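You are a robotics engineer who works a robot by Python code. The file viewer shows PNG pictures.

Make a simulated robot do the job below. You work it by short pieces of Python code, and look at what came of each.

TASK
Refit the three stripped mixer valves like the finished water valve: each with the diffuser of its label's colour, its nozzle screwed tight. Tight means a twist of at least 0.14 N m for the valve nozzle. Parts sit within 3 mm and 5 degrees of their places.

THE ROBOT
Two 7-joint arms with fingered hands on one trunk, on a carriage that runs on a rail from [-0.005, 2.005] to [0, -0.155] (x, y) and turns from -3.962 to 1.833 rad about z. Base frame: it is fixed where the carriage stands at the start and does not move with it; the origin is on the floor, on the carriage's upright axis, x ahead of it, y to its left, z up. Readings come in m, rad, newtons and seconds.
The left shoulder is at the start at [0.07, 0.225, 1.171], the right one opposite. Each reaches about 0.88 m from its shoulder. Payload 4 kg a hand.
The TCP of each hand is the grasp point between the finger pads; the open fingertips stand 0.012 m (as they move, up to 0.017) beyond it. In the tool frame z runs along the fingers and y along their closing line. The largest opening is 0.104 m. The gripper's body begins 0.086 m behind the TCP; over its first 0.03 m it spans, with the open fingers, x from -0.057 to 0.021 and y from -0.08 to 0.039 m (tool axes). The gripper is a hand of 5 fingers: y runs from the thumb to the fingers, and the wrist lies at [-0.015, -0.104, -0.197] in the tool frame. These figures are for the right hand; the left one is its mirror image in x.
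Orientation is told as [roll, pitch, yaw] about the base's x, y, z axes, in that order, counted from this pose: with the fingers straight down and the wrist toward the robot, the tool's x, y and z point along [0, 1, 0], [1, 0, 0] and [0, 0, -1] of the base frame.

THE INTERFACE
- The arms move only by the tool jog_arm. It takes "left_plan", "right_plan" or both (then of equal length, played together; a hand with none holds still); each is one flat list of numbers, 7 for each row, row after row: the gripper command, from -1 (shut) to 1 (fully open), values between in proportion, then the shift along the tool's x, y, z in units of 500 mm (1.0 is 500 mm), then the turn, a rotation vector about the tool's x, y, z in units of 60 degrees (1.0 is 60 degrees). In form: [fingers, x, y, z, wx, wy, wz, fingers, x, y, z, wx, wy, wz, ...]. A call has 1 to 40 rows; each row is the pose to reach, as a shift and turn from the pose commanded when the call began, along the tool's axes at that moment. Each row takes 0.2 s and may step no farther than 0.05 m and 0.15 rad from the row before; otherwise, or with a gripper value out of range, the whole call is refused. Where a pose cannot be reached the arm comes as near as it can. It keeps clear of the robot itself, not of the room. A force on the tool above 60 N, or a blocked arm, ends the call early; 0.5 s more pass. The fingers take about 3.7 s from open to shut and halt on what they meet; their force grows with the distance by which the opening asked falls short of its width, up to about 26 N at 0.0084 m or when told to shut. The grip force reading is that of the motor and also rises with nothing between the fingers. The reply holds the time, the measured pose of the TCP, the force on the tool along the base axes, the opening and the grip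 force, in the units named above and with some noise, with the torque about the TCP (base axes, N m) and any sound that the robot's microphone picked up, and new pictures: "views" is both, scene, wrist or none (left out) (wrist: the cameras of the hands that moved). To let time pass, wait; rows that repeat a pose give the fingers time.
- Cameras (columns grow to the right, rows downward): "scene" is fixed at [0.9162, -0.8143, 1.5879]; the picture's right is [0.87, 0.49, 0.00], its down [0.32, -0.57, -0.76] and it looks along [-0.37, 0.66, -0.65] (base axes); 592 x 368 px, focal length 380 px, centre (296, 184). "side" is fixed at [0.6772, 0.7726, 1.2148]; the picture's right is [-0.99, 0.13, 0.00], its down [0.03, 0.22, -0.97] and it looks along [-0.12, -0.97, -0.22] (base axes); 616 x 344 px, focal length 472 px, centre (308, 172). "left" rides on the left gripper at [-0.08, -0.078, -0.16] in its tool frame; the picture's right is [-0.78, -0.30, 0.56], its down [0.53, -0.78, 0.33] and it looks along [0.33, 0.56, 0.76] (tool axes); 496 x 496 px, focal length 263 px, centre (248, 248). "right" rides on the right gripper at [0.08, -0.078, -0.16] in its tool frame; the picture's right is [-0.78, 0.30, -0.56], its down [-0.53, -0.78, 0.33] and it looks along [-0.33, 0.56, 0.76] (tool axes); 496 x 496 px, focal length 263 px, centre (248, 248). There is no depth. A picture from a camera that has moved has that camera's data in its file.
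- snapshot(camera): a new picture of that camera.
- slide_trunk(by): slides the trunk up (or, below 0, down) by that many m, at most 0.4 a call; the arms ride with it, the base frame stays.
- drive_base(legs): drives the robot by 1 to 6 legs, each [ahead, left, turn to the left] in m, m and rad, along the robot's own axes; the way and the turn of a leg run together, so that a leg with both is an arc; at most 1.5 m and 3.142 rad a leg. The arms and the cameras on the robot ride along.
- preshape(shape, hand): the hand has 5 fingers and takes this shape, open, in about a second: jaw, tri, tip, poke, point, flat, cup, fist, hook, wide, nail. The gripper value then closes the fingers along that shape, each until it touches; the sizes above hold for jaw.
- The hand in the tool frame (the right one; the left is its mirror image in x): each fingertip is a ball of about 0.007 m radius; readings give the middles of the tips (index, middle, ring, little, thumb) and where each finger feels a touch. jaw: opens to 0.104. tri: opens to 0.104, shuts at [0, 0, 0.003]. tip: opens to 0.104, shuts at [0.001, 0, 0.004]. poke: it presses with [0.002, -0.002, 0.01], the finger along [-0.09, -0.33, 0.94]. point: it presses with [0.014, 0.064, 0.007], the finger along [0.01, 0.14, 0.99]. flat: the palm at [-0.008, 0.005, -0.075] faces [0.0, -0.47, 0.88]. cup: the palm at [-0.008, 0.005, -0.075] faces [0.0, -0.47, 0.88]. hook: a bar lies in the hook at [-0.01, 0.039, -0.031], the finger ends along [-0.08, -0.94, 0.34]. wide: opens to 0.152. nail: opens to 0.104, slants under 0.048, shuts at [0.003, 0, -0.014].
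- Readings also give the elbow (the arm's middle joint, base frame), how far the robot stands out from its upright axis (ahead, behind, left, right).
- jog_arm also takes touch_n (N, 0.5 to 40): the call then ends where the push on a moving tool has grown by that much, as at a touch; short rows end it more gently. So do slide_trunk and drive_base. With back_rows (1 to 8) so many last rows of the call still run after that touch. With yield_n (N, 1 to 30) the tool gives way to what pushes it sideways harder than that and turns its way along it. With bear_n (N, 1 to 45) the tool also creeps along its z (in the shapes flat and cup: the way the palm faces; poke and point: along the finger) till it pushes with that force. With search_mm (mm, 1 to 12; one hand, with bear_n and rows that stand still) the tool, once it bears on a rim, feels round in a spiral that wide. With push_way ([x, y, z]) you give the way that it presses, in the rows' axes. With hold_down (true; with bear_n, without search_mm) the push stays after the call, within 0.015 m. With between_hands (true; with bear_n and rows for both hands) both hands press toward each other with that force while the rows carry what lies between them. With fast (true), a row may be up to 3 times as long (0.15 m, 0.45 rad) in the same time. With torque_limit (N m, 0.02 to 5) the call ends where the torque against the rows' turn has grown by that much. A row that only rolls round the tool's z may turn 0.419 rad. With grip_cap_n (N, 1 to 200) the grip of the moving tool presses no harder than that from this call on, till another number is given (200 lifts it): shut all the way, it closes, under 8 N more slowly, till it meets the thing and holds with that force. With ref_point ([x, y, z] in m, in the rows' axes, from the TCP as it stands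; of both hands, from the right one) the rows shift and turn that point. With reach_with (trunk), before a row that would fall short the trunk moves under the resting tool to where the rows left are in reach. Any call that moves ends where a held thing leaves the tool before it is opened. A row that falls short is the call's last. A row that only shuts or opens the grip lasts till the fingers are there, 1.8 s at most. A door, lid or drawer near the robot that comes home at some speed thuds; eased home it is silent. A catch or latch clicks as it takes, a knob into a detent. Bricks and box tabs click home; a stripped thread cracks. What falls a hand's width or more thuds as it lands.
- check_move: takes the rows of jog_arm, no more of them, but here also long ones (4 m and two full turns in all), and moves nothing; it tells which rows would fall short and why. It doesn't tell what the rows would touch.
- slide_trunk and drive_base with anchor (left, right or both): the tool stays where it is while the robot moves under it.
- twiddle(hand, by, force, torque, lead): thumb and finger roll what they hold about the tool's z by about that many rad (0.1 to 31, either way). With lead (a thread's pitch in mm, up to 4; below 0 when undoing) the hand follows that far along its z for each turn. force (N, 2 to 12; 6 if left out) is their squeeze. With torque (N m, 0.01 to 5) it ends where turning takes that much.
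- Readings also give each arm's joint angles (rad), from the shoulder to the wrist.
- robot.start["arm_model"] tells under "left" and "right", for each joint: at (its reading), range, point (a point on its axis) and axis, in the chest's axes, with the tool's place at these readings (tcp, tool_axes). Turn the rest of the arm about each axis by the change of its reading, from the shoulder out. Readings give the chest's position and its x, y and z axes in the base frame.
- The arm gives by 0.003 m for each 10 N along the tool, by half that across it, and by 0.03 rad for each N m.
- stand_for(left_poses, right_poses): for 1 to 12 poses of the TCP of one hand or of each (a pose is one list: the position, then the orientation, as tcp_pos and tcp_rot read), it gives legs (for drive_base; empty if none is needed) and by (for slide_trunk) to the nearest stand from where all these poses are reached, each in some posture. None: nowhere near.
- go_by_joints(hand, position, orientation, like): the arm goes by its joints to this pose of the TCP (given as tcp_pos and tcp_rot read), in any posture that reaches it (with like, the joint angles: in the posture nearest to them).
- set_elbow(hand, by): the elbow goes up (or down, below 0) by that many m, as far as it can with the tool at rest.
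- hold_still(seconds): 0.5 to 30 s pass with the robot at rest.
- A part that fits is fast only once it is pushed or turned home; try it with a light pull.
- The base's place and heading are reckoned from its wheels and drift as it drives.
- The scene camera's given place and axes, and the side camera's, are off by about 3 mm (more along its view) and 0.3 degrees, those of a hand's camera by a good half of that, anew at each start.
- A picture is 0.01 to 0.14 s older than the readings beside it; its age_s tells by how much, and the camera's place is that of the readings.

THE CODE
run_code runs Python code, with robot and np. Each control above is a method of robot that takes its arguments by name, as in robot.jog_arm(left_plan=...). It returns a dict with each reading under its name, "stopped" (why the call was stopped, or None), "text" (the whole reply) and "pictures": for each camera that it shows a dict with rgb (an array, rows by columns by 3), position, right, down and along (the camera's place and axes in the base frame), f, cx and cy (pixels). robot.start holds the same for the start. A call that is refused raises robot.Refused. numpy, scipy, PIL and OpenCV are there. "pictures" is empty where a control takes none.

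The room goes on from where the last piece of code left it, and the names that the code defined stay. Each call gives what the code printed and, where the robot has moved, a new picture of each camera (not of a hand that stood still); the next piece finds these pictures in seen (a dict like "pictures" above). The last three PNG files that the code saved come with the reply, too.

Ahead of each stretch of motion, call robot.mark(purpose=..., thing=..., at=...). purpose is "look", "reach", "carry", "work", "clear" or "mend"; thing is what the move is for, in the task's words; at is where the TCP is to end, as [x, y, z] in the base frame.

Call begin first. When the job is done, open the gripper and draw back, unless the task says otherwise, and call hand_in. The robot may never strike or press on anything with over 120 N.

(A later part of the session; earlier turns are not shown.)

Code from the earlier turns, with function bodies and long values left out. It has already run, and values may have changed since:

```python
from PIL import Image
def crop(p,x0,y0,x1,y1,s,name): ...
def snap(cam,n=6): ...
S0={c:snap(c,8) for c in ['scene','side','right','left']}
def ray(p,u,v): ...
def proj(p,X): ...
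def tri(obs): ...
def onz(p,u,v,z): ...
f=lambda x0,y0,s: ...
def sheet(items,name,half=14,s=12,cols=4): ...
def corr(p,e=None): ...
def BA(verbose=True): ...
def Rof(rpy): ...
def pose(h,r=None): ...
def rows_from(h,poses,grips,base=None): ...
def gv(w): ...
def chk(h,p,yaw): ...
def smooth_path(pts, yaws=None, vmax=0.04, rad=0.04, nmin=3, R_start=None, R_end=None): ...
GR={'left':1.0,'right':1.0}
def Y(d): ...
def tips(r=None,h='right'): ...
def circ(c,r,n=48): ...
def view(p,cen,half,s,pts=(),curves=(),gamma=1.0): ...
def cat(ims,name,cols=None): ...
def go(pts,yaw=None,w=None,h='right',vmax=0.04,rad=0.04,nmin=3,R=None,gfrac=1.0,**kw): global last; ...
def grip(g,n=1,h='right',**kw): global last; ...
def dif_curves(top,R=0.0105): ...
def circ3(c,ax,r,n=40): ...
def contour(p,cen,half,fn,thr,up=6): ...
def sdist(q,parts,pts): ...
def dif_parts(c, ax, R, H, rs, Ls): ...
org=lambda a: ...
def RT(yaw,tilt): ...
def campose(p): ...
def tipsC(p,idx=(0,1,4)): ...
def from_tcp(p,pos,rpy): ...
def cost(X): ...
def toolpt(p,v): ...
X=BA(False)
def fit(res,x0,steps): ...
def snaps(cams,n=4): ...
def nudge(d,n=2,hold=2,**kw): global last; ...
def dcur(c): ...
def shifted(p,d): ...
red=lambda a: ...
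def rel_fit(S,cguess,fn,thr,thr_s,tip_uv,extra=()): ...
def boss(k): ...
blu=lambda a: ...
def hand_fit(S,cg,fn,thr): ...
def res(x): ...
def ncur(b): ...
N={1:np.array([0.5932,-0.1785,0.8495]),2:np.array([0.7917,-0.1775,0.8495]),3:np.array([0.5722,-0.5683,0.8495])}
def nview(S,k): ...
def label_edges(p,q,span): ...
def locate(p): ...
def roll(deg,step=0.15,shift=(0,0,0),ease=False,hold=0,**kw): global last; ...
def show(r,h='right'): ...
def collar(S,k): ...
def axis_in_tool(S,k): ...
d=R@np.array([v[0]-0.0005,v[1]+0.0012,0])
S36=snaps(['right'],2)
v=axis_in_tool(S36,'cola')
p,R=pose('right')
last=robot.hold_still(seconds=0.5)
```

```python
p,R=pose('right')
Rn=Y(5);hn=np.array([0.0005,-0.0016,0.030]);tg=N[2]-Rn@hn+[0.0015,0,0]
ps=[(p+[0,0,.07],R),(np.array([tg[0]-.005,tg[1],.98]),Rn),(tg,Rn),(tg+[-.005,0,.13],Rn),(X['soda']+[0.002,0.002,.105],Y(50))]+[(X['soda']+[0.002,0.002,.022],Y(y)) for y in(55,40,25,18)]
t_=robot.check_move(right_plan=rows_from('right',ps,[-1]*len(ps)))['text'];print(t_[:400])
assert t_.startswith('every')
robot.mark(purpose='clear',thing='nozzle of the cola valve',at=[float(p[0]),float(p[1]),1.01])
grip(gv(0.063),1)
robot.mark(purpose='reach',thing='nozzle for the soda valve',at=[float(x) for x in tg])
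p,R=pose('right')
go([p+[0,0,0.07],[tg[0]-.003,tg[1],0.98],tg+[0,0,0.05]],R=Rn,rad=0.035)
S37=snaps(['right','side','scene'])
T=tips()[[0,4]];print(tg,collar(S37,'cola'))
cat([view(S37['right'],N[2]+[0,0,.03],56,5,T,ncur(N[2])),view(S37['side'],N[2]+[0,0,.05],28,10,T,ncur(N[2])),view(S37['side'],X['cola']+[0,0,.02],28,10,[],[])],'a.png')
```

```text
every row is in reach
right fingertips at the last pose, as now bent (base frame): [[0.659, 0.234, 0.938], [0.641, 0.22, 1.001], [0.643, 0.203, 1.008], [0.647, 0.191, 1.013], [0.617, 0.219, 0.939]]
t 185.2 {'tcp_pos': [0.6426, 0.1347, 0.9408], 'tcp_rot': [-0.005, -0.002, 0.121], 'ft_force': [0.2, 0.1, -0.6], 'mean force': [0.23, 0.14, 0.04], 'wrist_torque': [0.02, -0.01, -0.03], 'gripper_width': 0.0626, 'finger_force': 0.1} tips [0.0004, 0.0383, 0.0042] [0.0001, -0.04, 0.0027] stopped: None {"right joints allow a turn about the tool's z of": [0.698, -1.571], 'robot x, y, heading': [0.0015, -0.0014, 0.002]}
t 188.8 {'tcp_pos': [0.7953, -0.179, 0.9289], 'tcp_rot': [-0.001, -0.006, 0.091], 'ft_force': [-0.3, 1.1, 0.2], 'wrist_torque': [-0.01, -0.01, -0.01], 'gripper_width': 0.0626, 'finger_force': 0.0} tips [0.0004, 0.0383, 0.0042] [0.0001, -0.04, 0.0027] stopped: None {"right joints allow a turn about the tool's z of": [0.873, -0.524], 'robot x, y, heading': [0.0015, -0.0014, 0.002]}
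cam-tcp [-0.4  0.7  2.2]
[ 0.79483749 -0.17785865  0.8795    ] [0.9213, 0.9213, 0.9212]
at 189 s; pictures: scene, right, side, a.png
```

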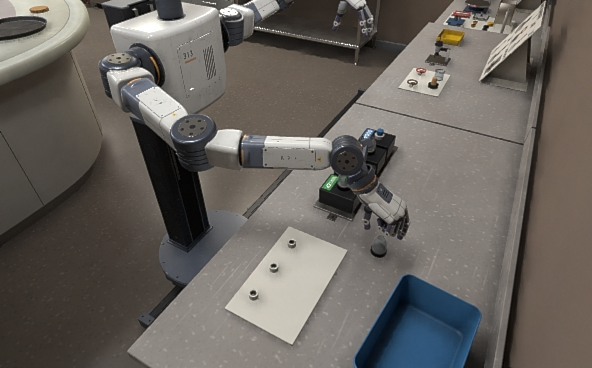

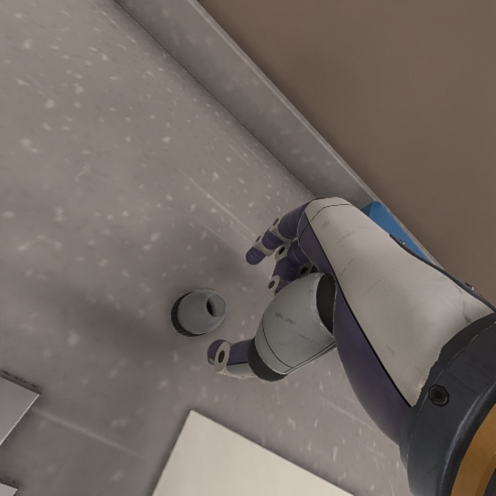

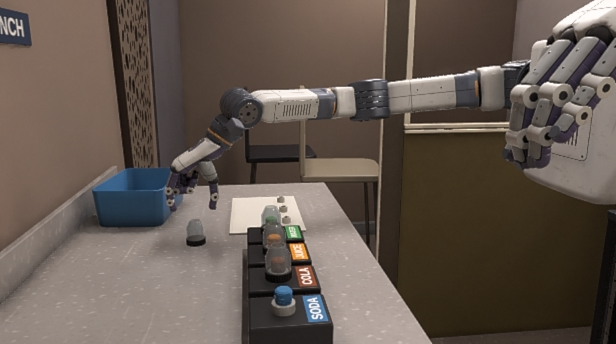

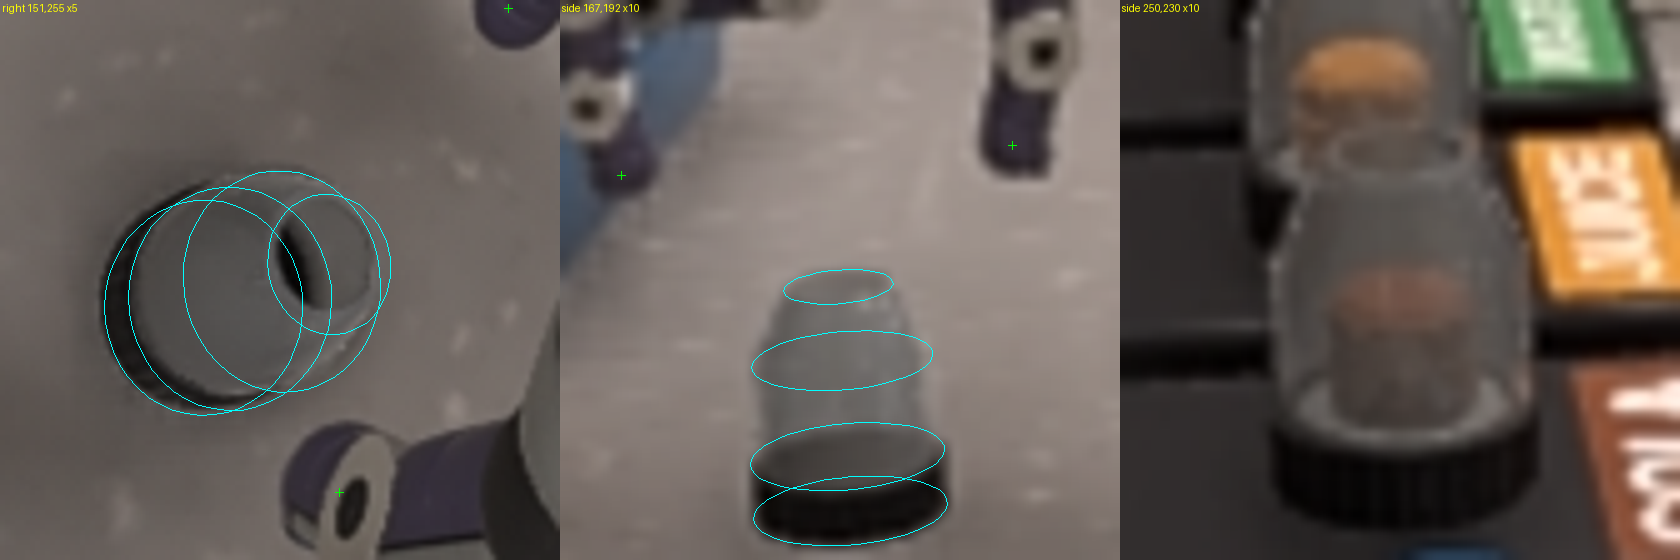

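```python
go([[0.7939,-0.1767,0.8792]],R=Rn,vmax=0.011)
S38=snaps(['right','side'])
T=tips()[[0,4]];p,R=pose('right')
cat([view(S38['right'],p,60,6,T,ncur(p+R@hn)),view(S38['side'],p,24,15,T,[])],'a.png')
```

```text
t 190.5 {'tcp_pos': [0.7927, -0.1761, 0.8811], 'tcp_rot': [-0.004, 0.005, 0.09], 'ft_force': [-0.5, 0.7, -0.3], 'wrist_torque': [0.04, -0.04, 0.01], 'gripper_width': 0.0626, 'finger_force': 0.1} tips [0.0004, 0.0383, 0.0042] [0.0001, -0.04, 0.0027] stopped: None {"right joints allow a turn about the tool's z of": [0.873, -0.524], 'robot x, y, heading': [0.0015, -0.0014, 0.002]}
cam-tcp [-0.   0.4 -0.2]
at 191 s; pictures: scene, right, side, a.png
```

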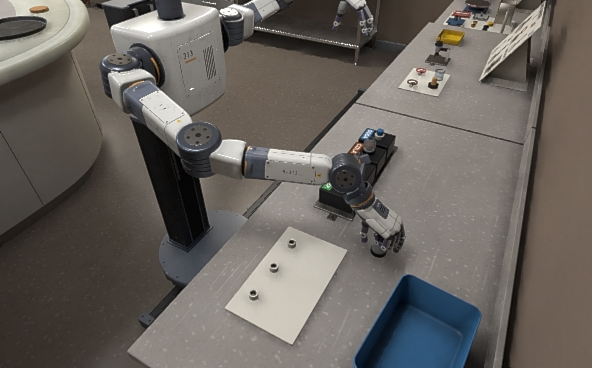

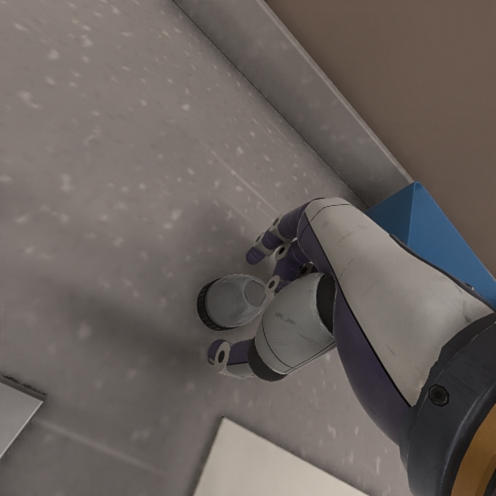

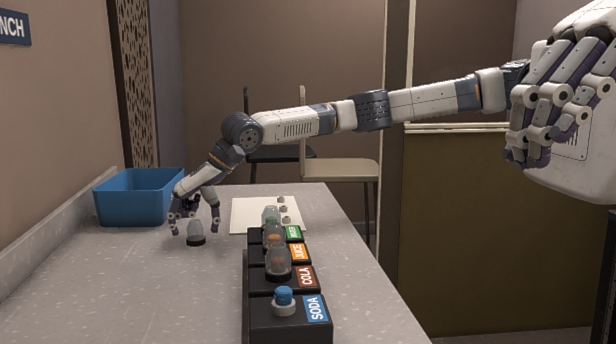

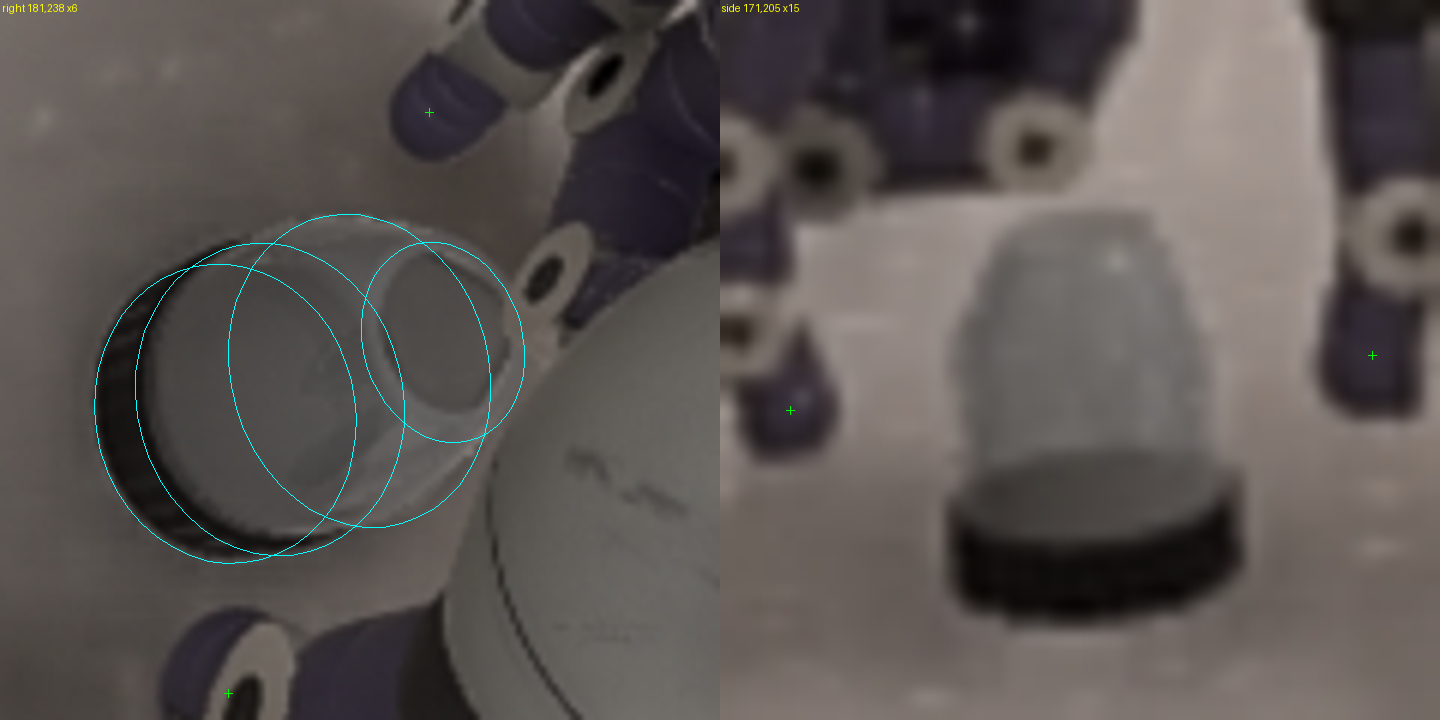

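```python
grip(-1,3,grip_cap_n=7.5)
assert last.get('right_touch') and last['right_touch'][0] and last['right_touch'][4] and 0.02<last['right_gripper_width']<0.04
Rs=Y(54);hn=np.array([0.0004,-0.0013,0.030])
tg=X['soda']+[0,0.0015,0.029]-Rs@hn
robot.mark(purpose='carry',thing='nozzle for the soda valve',at=[float(x) for x in tg-[0,0,0.034]])
p0,_=pose('right')
go([[p0[0]-0.005,p0[1],1.015],[tg[0]+0.003,tg[1],1.025],tg],R=Rs,rad=0.045,vmax=0.044)
S39=snaps(['right','side','scene'])
dd,q=locate(S39['right'])
nview(S39,'soda')
p,R=pose('right');print('needed',X['soda']-(p+R@hn+dd))
```

```text
t 193.0 {'tcp_pos': [0.7926, -0.1759, 0.8812], 'tcp_rot': [-0.003, 0.003, 0.091], 'ft_force': [0.6, 0.5, 0.7], 'mean force': [0.06, 0.05, 0.05], 'wrist_torque': [0.01, 0.0, -0.02], 'gripper_width': 0.0336, 'finger_force': 7.5, 'touch': [[0.0012, 0.017, 0.0035], None, None, None, [-0.0013, -0.0193, 0.0029]]} tips [-0.0007, 0.0214, 0.0044] [0.0007, -0.0252, 0.0025] stopped: None {"right joints allow a turn about the tool's z of": [0.873, -0.524], 'robot x, y, heading': [0.0015, -0.0014, 0.002]}
t 197.5 {'tcp_pos': [0.6426, 0.2287, 0.9795], 'tcp_rot': [0.002, -0.002, 0.937], 'ft_force': [-0.7, -0.1, 0.1], 'wrist_torque': [0.0, 0.04, 0.02], 'gripper_width': 0.0314, 'finger_force': 7.5, 'touch': [[0.0009, 0.017, 0.0039], None, None, None, [-0.0005, -0.0202, 0.0028]]} tips [-0.0007, 0.0214, 0.0044] [0.0014, -0.0246, 0.0031] stopped: None {"right joints allow a turn about the tool's z of": [0.698, -0.175], 'robot x, y, heading': [0.0015, -0.0014, 0.002]}
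cam-tcp [ 0.3 -0.4  0.7]
n 50 rms 0.26 true-reading [-0.4 -1.3 -1.9] [ 0.0011  0.0005 -0.0023] 1.18
foot [0.6415 0.228  0.9495]
needed [-0.00190339  0.00027998 -0.02771592]
at 197 s; pictures: scene, right, side, a.png
```

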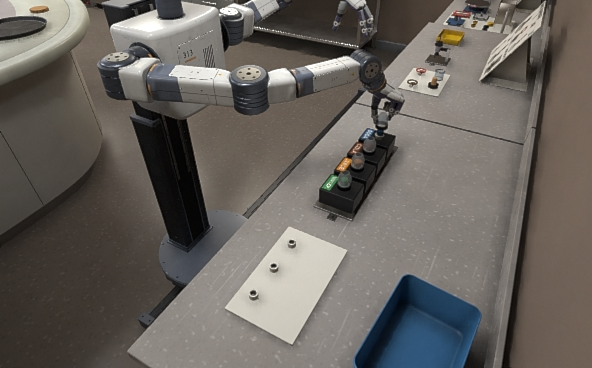

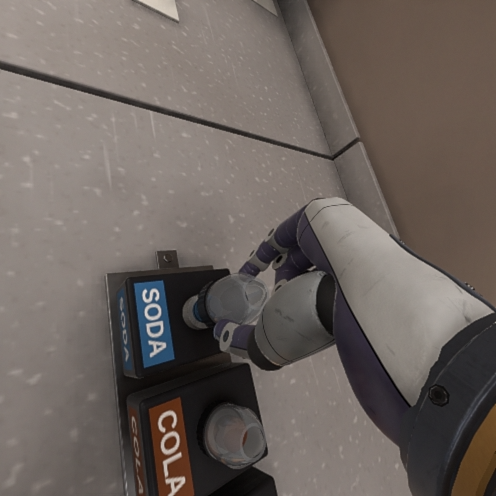

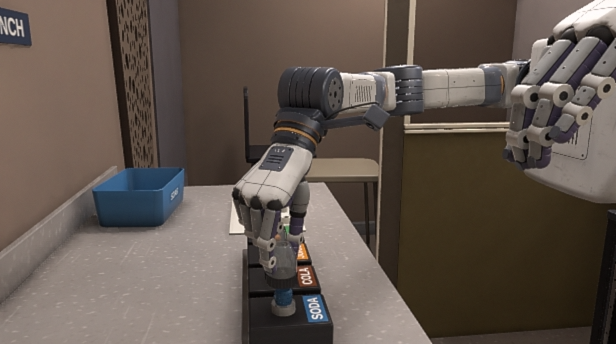

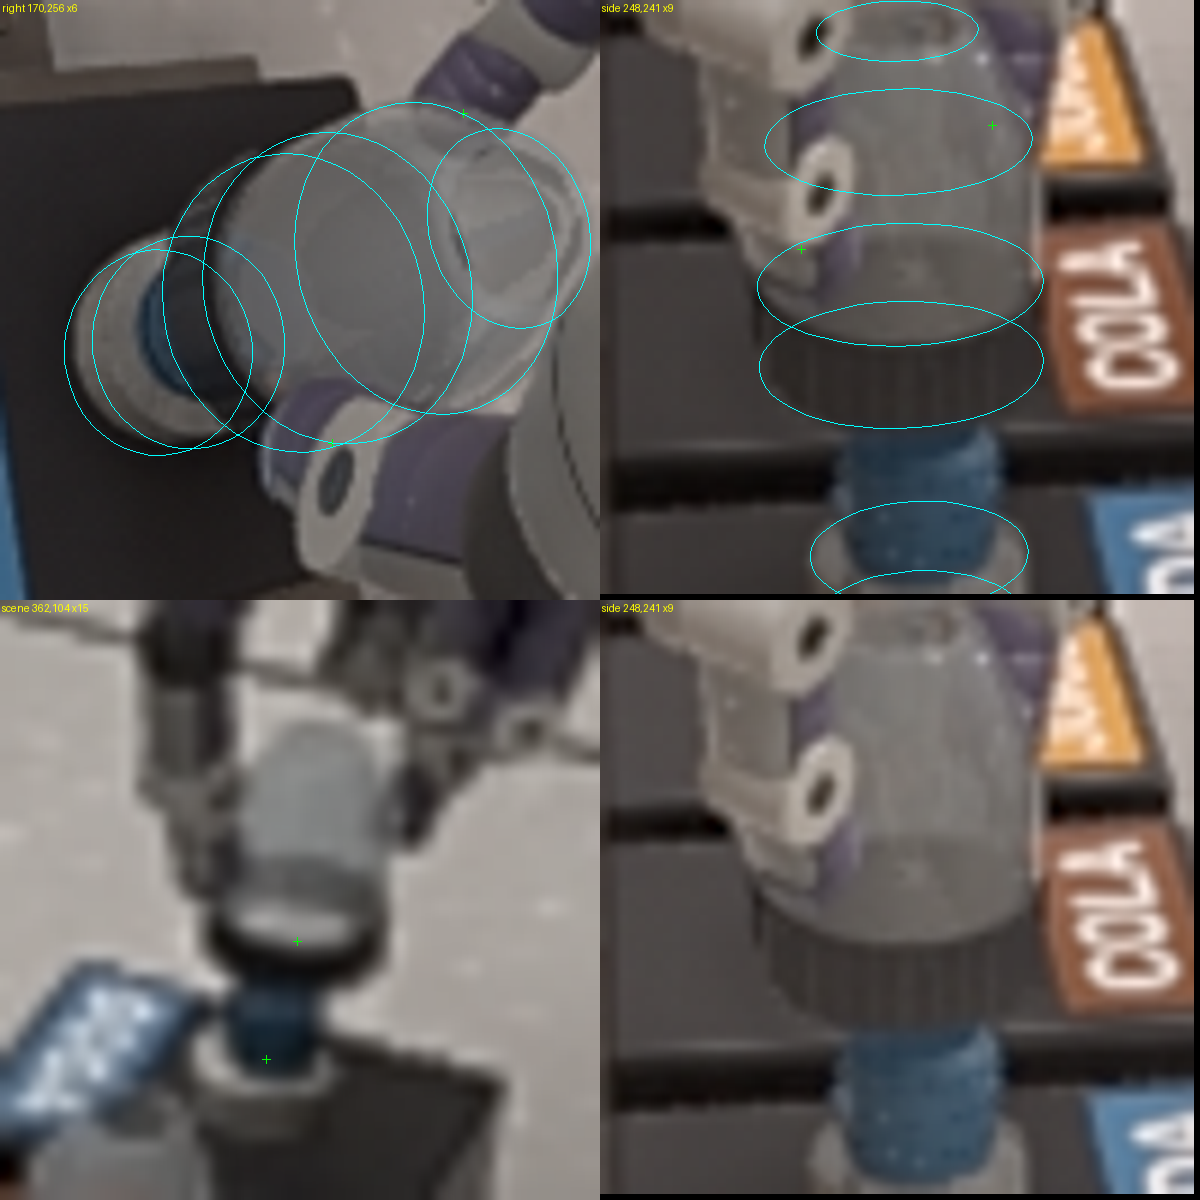

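```python
p,R=pose('right');d=np.array([-0.0021,0.0004,0])
go([p+d+[0,0,-0.009],p+d+[0,0,-0.040]],R=R,vmax=0.005,touch_n=3)
S40=snaps(['right','side','scene'])
v=axis_in_tool(S40,'soda');print(collar(S40,'soda'))
nview(S40,'soda')
```

```text
t 200.5 {'tcp_pos': [0.6403, 0.2299, 0.9445], 'tcp_rot': [0.002, -0.002, 0.937], 'ft_force': [0.9, 1.1, 0.7], 'wrist_torque': [0.0, -0.01, -0.01], 'gripper_width': 0.0318, 'finger_force': 7.0, 'touch': [[0.0005, 0.0171, 0.0037], None, None, None, [-0.0006, -0.0207, 0.0035]]} tips [-0.0007, 0.0214, 0.0044] [-0.0002, -0.0248, 0.0024] stopped: stopped in row 13 (right hand): the force on the tool changed by as much as was asked; the commanded pose now lies on the row's line, as far along as the tool got {"right joints allow a turn about the tool's z of": [0.698, -0.175], 'robot x, y, heading': [0.0015, -0.0014, 0.002]}
cam-tcp [ 0.4 -1.5  0.8]
n 47 rms 0.31 true-reading [-0.1 -2.1 -1.2] [ 0.0016  0.0008 -0.0019] 1.34
axis in tool [ 0.0002 -0.0012 -0.0012]
[0.9263, 0.9263, 0.9263]
foot [0.6392 0.2292 0.9145]
at 200 s; pictures: scene, right, side, a.png
```

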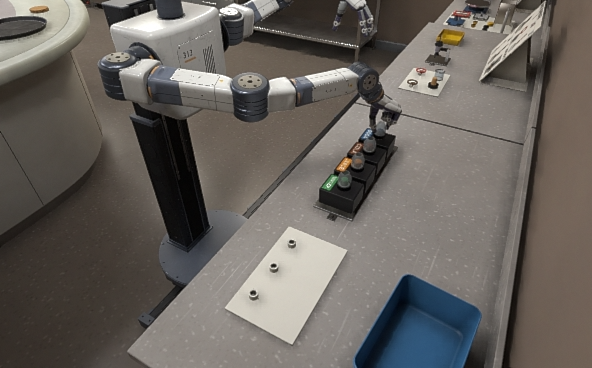

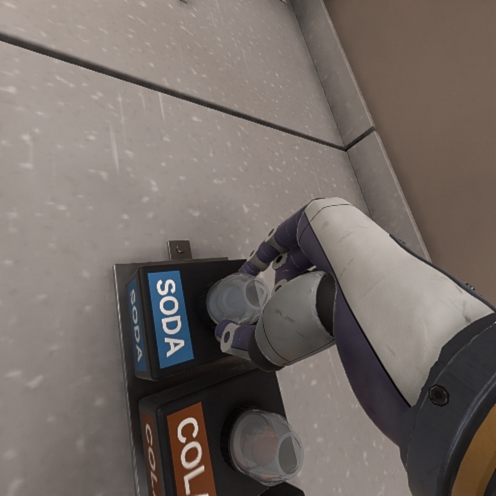

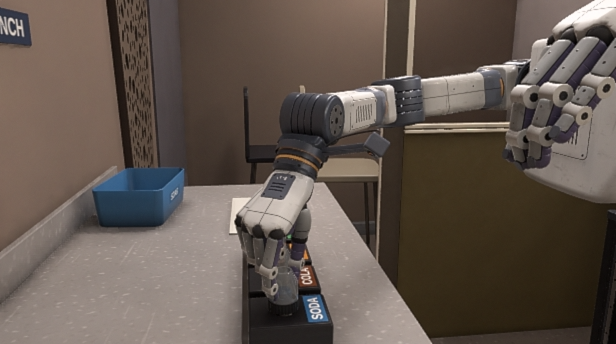

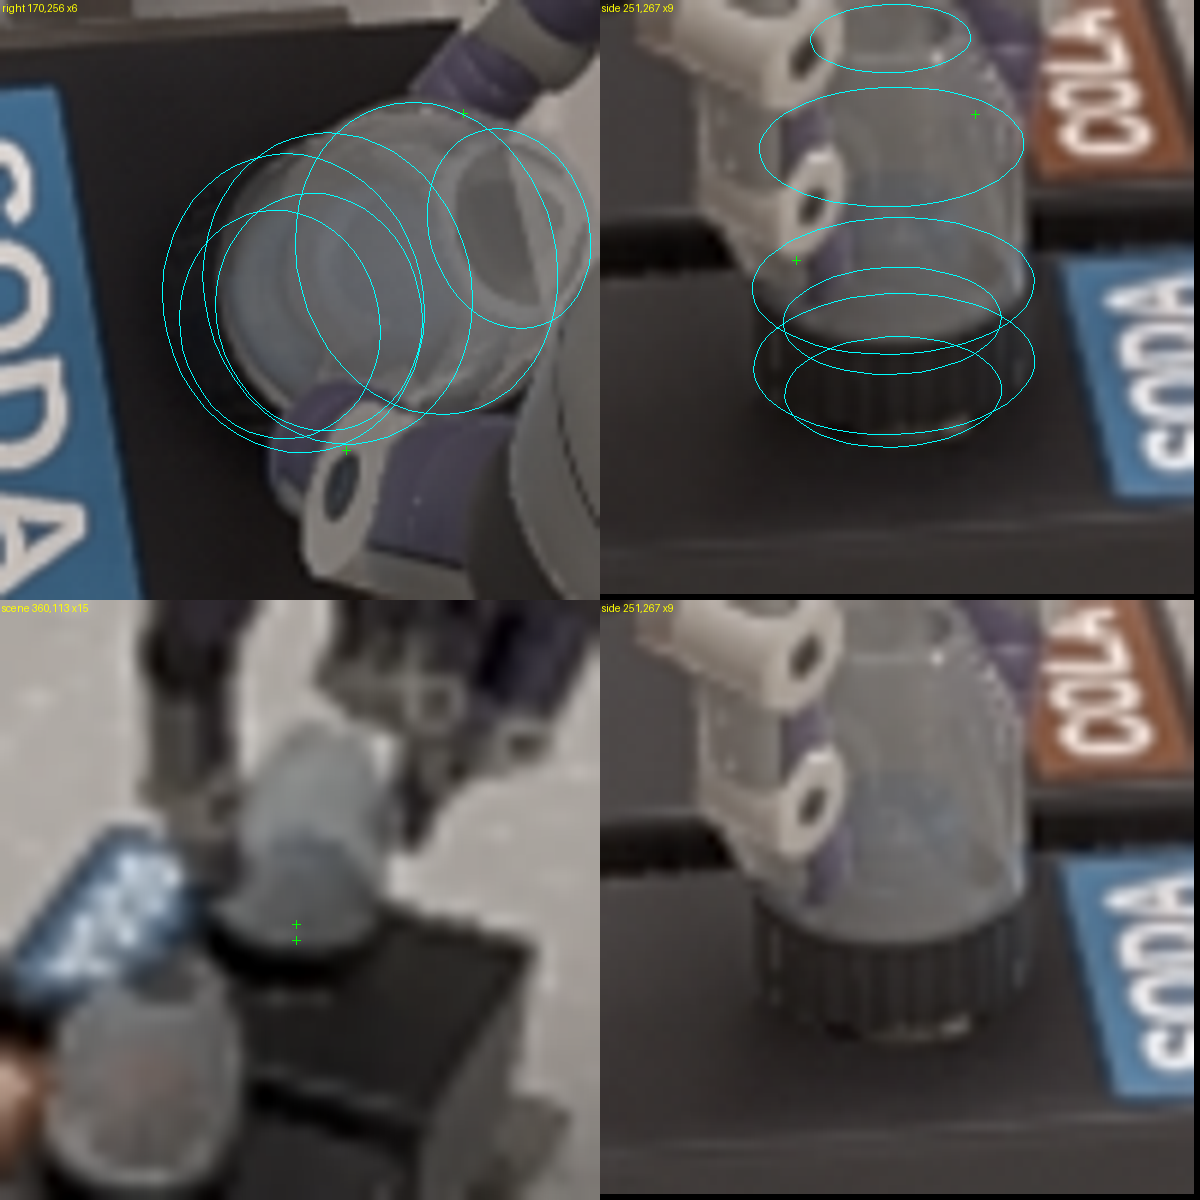

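```python
p,R=pose('right')
robot.mark(purpose='work',thing='nozzle of the soda valve',at=[float(p[0]),float(p[1]),0.940])
roll(15,step=0.07,bear_n=2.5,torque_limit=0.12,grip_cap_n=10)
assert last['stopped'] is None
last=robot.twiddle(hand='right',by=9.5,force=7,torque=0.09,lead=3.0);show(last)
S41=snaps(['right','side','scene'])
v=axis_in_tool(S41,'soda');print(collar(S41,'soda'))
nview(S41,'soda')
```

```text
t 201.7 {'tcp_pos': [0.6405, 0.2303, 0.9435], 'tcp_rot': [0.005, -0.004, 0.677], 'ft_force': [2.6, 0.6, 2.0], 'wrist_torque': [0.01, 0.05, 0.04], 'gripper_width': 0.0309, 'finger_force': 9.9, 'touch': [[0.0001, 0.0168, 0.0045], None, None, None, [-0.0026, -0.0204, 0.0031]]} tips [-0.0007, 0.0214, 0.0044] [-0.0007, -0.0248, 0.0033] stopped: None {"right joints allow a turn about the tool's z of": [0.349, -0.524], 'robot x, y, heading': [0.0015, -0.0014, 0.002]}
t 224.1 {'tcp_pos': [0.6396, 0.2304, 0.9411], 'tcp_rot': [0.004, -0.005, 0.675], 'ft_force': [0.4, -0.5, -0.2], 'wrist_torque': [0.01, 0.02, -0.02], 'gripper_width': 0.0406, 'finger_force': 0.2} tips [0.0001, 0.0249, 0.0046] [-0.0014, -0.029, 0.0033] stopped: the twist at the wrist rose to the torque asked for {'robot x, y, heading': [0.0015, -0.0014, 0.002], 'fingers rolled': 6.946, 'strokes': 11}
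cam-tcp [-0.2 -0.2 -0.1]
n 48 rms 0.28 true-reading [ 0.1 -2.2 -1.8] [ 0.0013  0.0007 -0.0025] 1.26
axis in tool [-0.0007 -0.0011 -0.0018]
[0.9218, 0.9218, 0.9219]
foot [0.6384 0.2301 0.9111]
at 224 s; pictures: scene, right, side, a.png
```

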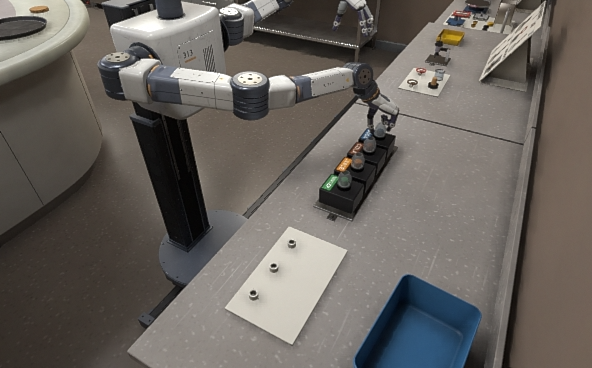

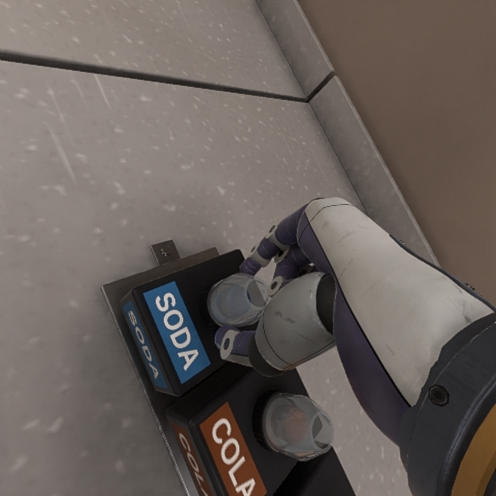

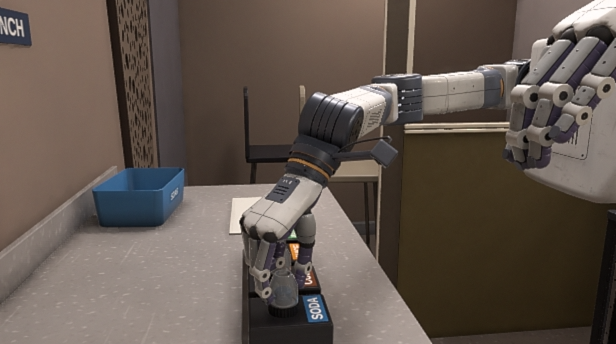

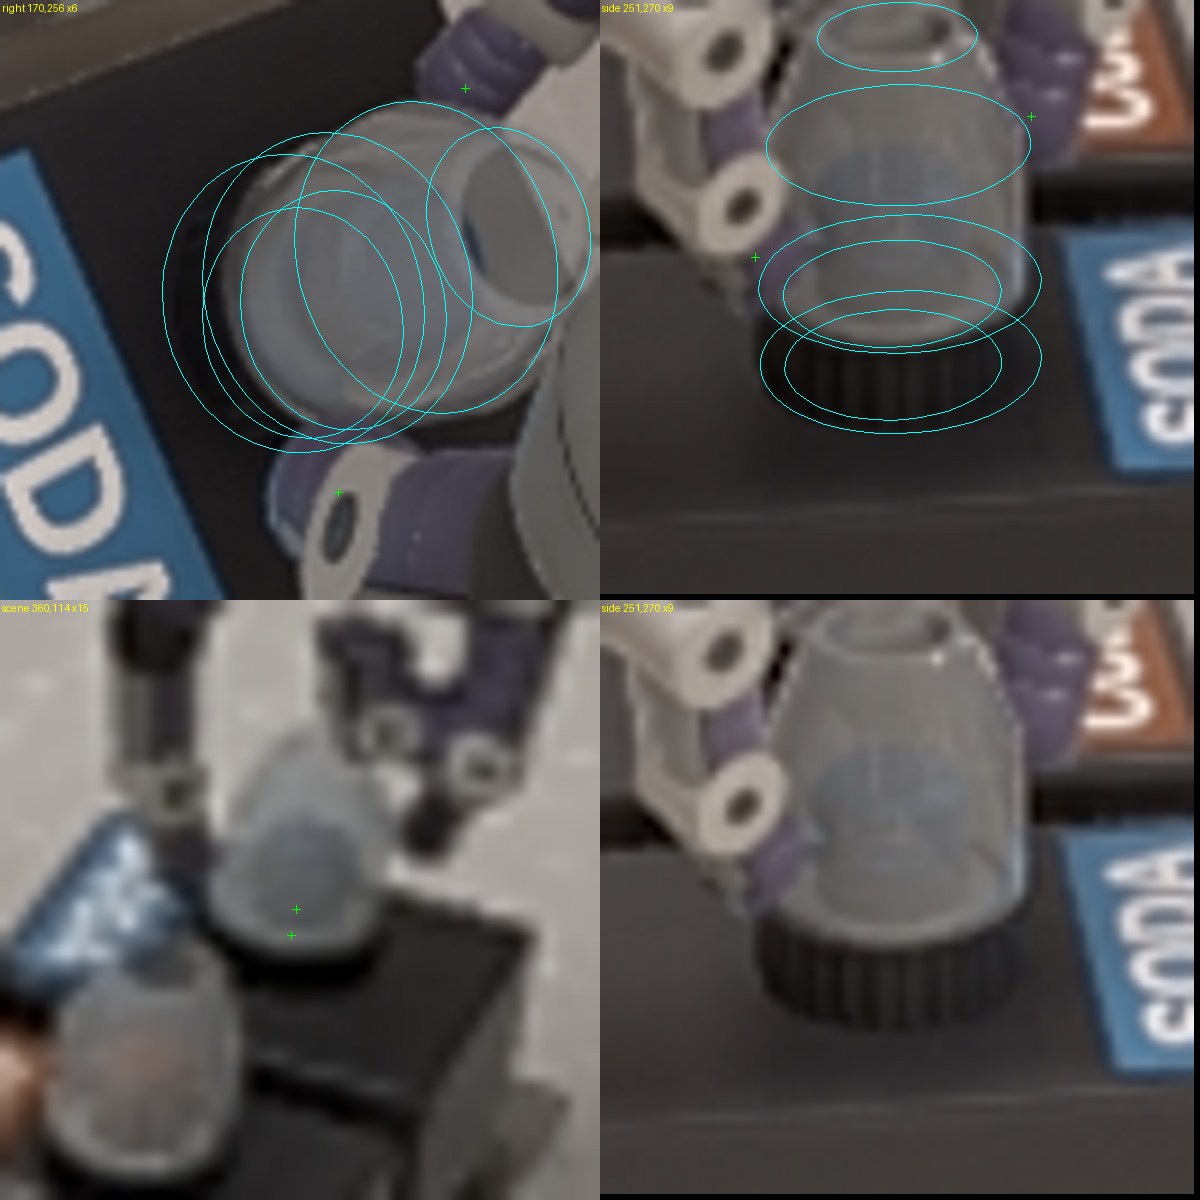

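```python
last=robot.jog_arm(right_plan=[-1,-0.0011/0.5,0,0,0,0,0]*4,grip_cap_n=12,views='none');GR['right']=-1;show(last)
```

```text
t 225.5 {'tcp_pos': [0.6395, 0.2299, 0.9412], 'tcp_rot': [0.004, -0.005, 0.675], 'ft_force': [-2.4, 0.3, -0.1], 'mean force': [-0.99, 0.26, 0.04], 'wrist_torque': [0.01, 0.01, 0.01], 'gripper_width': 0.0326, 'finger_force': 11.6, 'touch': [[0.0, 0.018, 0.0039], None, None, None, [-0.0006, -0.0183, 0.0026]]} tips [0.0012, 0.0223, 0.0035] [0.0006, -0.0246, 0.0033] stopped: None {"right joints allow a turn about the tool's z of": [0.349, -0.524], 'robot x, y, heading': [0.0015, -0.0014, 0.002]}
at 225 s; pictures: scene, right, side
```

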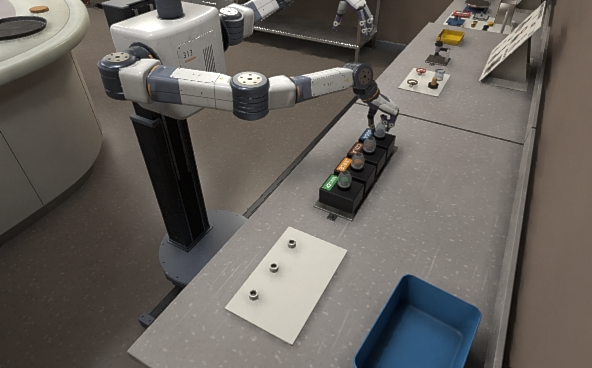

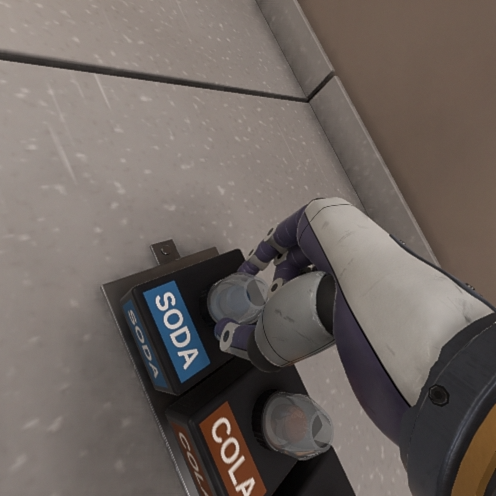

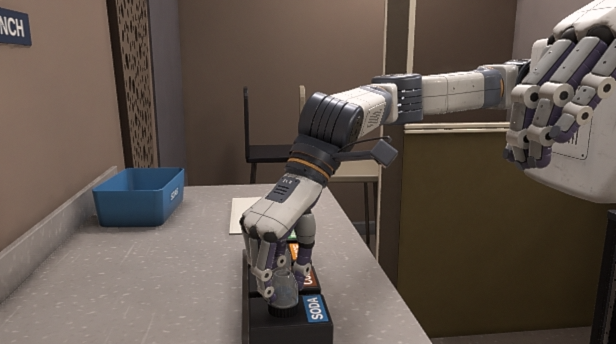

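```python
roll(19,step=0.025,torque_limit=0.19)
last=robot.hold_still(seconds=0.5);show(last)
```

```text
t 229.8 {'tcp_pos': [0.6402, 0.2277, 0.9395], 'tcp_rot': [0.005, -0.003, 0.439], 'ft_force': [0.6, 0.4, 0.7], 'wrist_torque': [0.04, -0.01, 0.18], 'gripper_width': 0.0321, 'finger_force': 12.3, 'touch': [[-0.0002, 0.017, 0.0043], None, None, None, [-0.0025, -0.0187, 0.0029]]} tips [0.0004, 0.0203, 0.0041] [-0.001, -0.0244, 0.003] stopped: stopped in row 12 (right hand): the torque grew by the amount asked; the commanded pose is now the measured one {"right joints allow a turn about the tool's z of": [0.175, -0.698], 'robot x, y, heading': [0.0015, -0.0014, 0.002]}
t 230.3 {'tcp_pos': [0.6401, 0.2276, 0.9395], 'tcp_rot': [0.005, -0.003, 0.439], 'ft_force': [0.2, -0.4, 0.2], 'mean force': [0.46, -0.91, 0.05], 'wrist_torque': [-0.02, 0.0, 0.17], 'gripper_width': 0.0313, 'finger_force': 11.6, 'touch': [[0.0, 0.017, 0.0041], None, None, None, [-0.0016, -0.0191, 0.0032]]} tips [0.0004, 0.0203, 0.0041] [-0.001, -0.0244, 0.003] stopped: None {'robot x, y, heading': [0.0015, -0.0014, 0.002]}
at 230 s; pictures: scene, right, side
```

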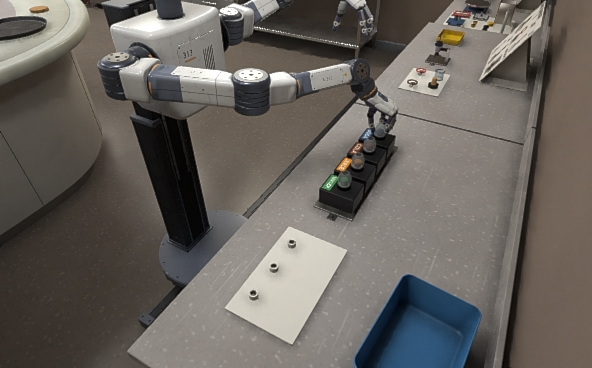

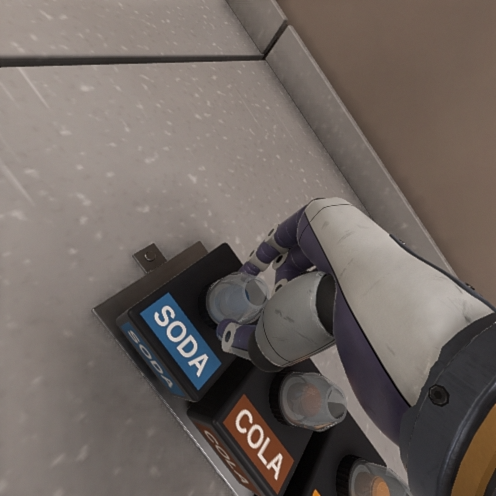

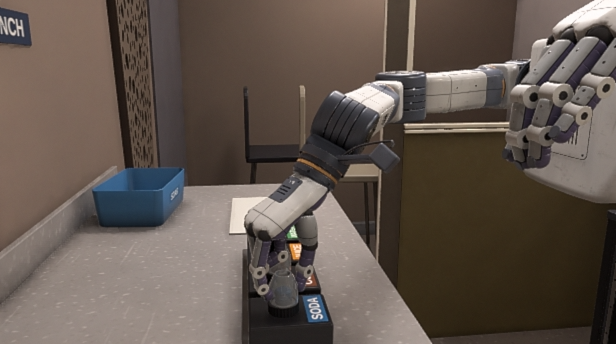

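```python
roll(3.7,step=0.025,hold=1)
last=robot.hold_still(seconds=0.5);show(last)
```

```text
t 231.2 {'tcp_pos': [0.64, 0.2276, 0.9395], 'tcp_rot': [0.006, -0.002, 0.381], 'ft_force': [0.5, 0.0, 0.9], 'wrist_torque': [0.01, 0.0, 0.25], 'gripper_width': 0.0313, 'finger_force': 12.2, 'touch': [[-0.0006, 0.0173, 0.0035], None, None, None, [-0.0011, -0.0194, 0.0035]]} tips [0.0004, 0.0203, 0.0041] [-0.001, -0.0244, 0.003] stopped: None {"right joints allow a turn about the tool's z of": [0.175, -0.873], 'robot x, y, heading': [0.0015, -0.0014, 0.002]}
t 231.7 {'tcp_pos': [0.6401, 0.2275, 0.9395], 'tcp_rot': [0.008, -0.003, 0.38], 'ft_force': [0.2, 0.3, 0.2], 'mean force': [0.16, 0.19, 0.44], 'wrist_torque': [-0.01, 0.04, 0.25], 'gripper_width': 0.0313, 'finger_force': 12.3, 'touch': [[0.0, 0.0176, 0.0048], None, None, None, [-0.0007, -0.0186, 0.003]]} tips [0.0004, 0.0203, 0.0041] [-0.001, -0.0244, 0.003] stopped: None {'robot x, y, heading': [0.0015, -0.0014, 0.002]}
at 232 s; pictures: scene, right, side
```

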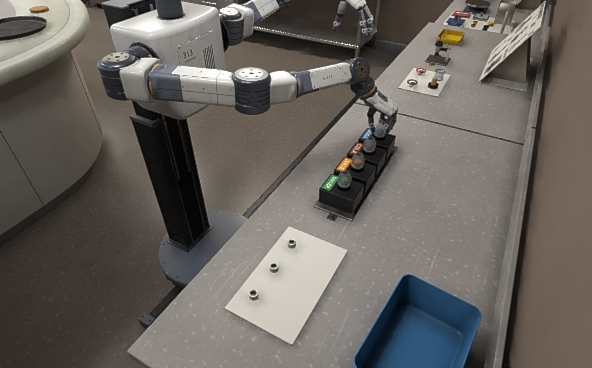

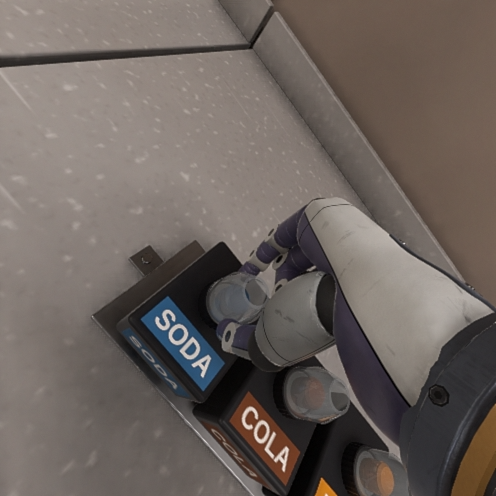

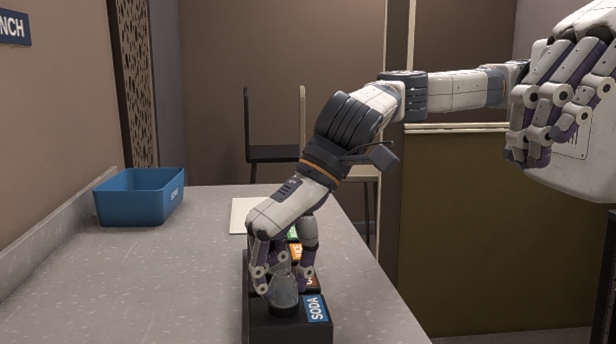

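```python
robot.mark(purpose='clear',thing='nozzle of the soda valve',at=[0.52,0.05,1.09])
grip(gv(0.06),1)
p,R=pose('right');GR['right']=1.0
go([p+[0,0,0.09],[0.52,0.05,1.09]],yaw=22,rad=0.04)
S42=snaps(['right','side','scene','left'])
print({k:collar(S42,k) for k in('juice','cola','soda')})
cat([view(S42['side'],(283,265),66,6,gamma=.8),view(S42['scene'],(358,165),56,7,gamma=.8)],'a.png')
cat([view(S42['right'],[0.63,0.085,0.93],140,4,gamma=.8)],'b.png')
dif=np.abs(S42['scene']['rgb']-S0['scene']['rgb']).mean(-1)
Image.fromarray(np.clip(dif*4,0,255).astype(np.uint8)).resize((1184,736)).save('c.png')
```

```text
t 233.3 {'tcp_pos': [0.64, 0.2276, 0.9395], 'tcp_rot': [0.007, -0.005, 0.374], 'ft_force': [0.0, 0.4, -0.6], 'mean force': [0.22, -0.05, 0.1], 'wrist_torque': [0.0, 0.01, 0.0], 'gripper_width': 0.0597, 'finger_force': 0.0} tips [0.0002, 0.0369, 0.0047] [-0.0002, -0.0368, 0.0025] stopped: None {"right joints allow a turn about the tool's z of": [0.175, -0.873], 'robot x, y, heading': [0.0015, -0.0014, 0.002]}
t 236.0 {'tcp_pos': [0.5207, 0.0527, 1.0912], 'tcp_rot': [0.004, -0.004, 0.382], 'ft_force': [0.1, 0.0, -0.1], 'wrist_torque': [0.0, -0.01, -0.01], 'gripper_width': 0.099, 'finger_force': 0.1} tips [0.0, 0.0591, 0.0017] [0.0003, -0.0593, 0.001] stopped: None {"right joints allow a turn about the tool's z of": [2.094, -2.618], 'robot x, y, heading': [0.0015, -0.0014, 0.002]}
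cam-tcp [-0.9 -2.1  2.7]
{'juice': [0.915, 0.9219, 0.9213], 'cola': [0.915, 0.915, 0.915], 'soda': [0.9214, 0.9217, 0.9217]}
at 236 s; pictures: scene, right, side, a.png, b.png, c.png
```

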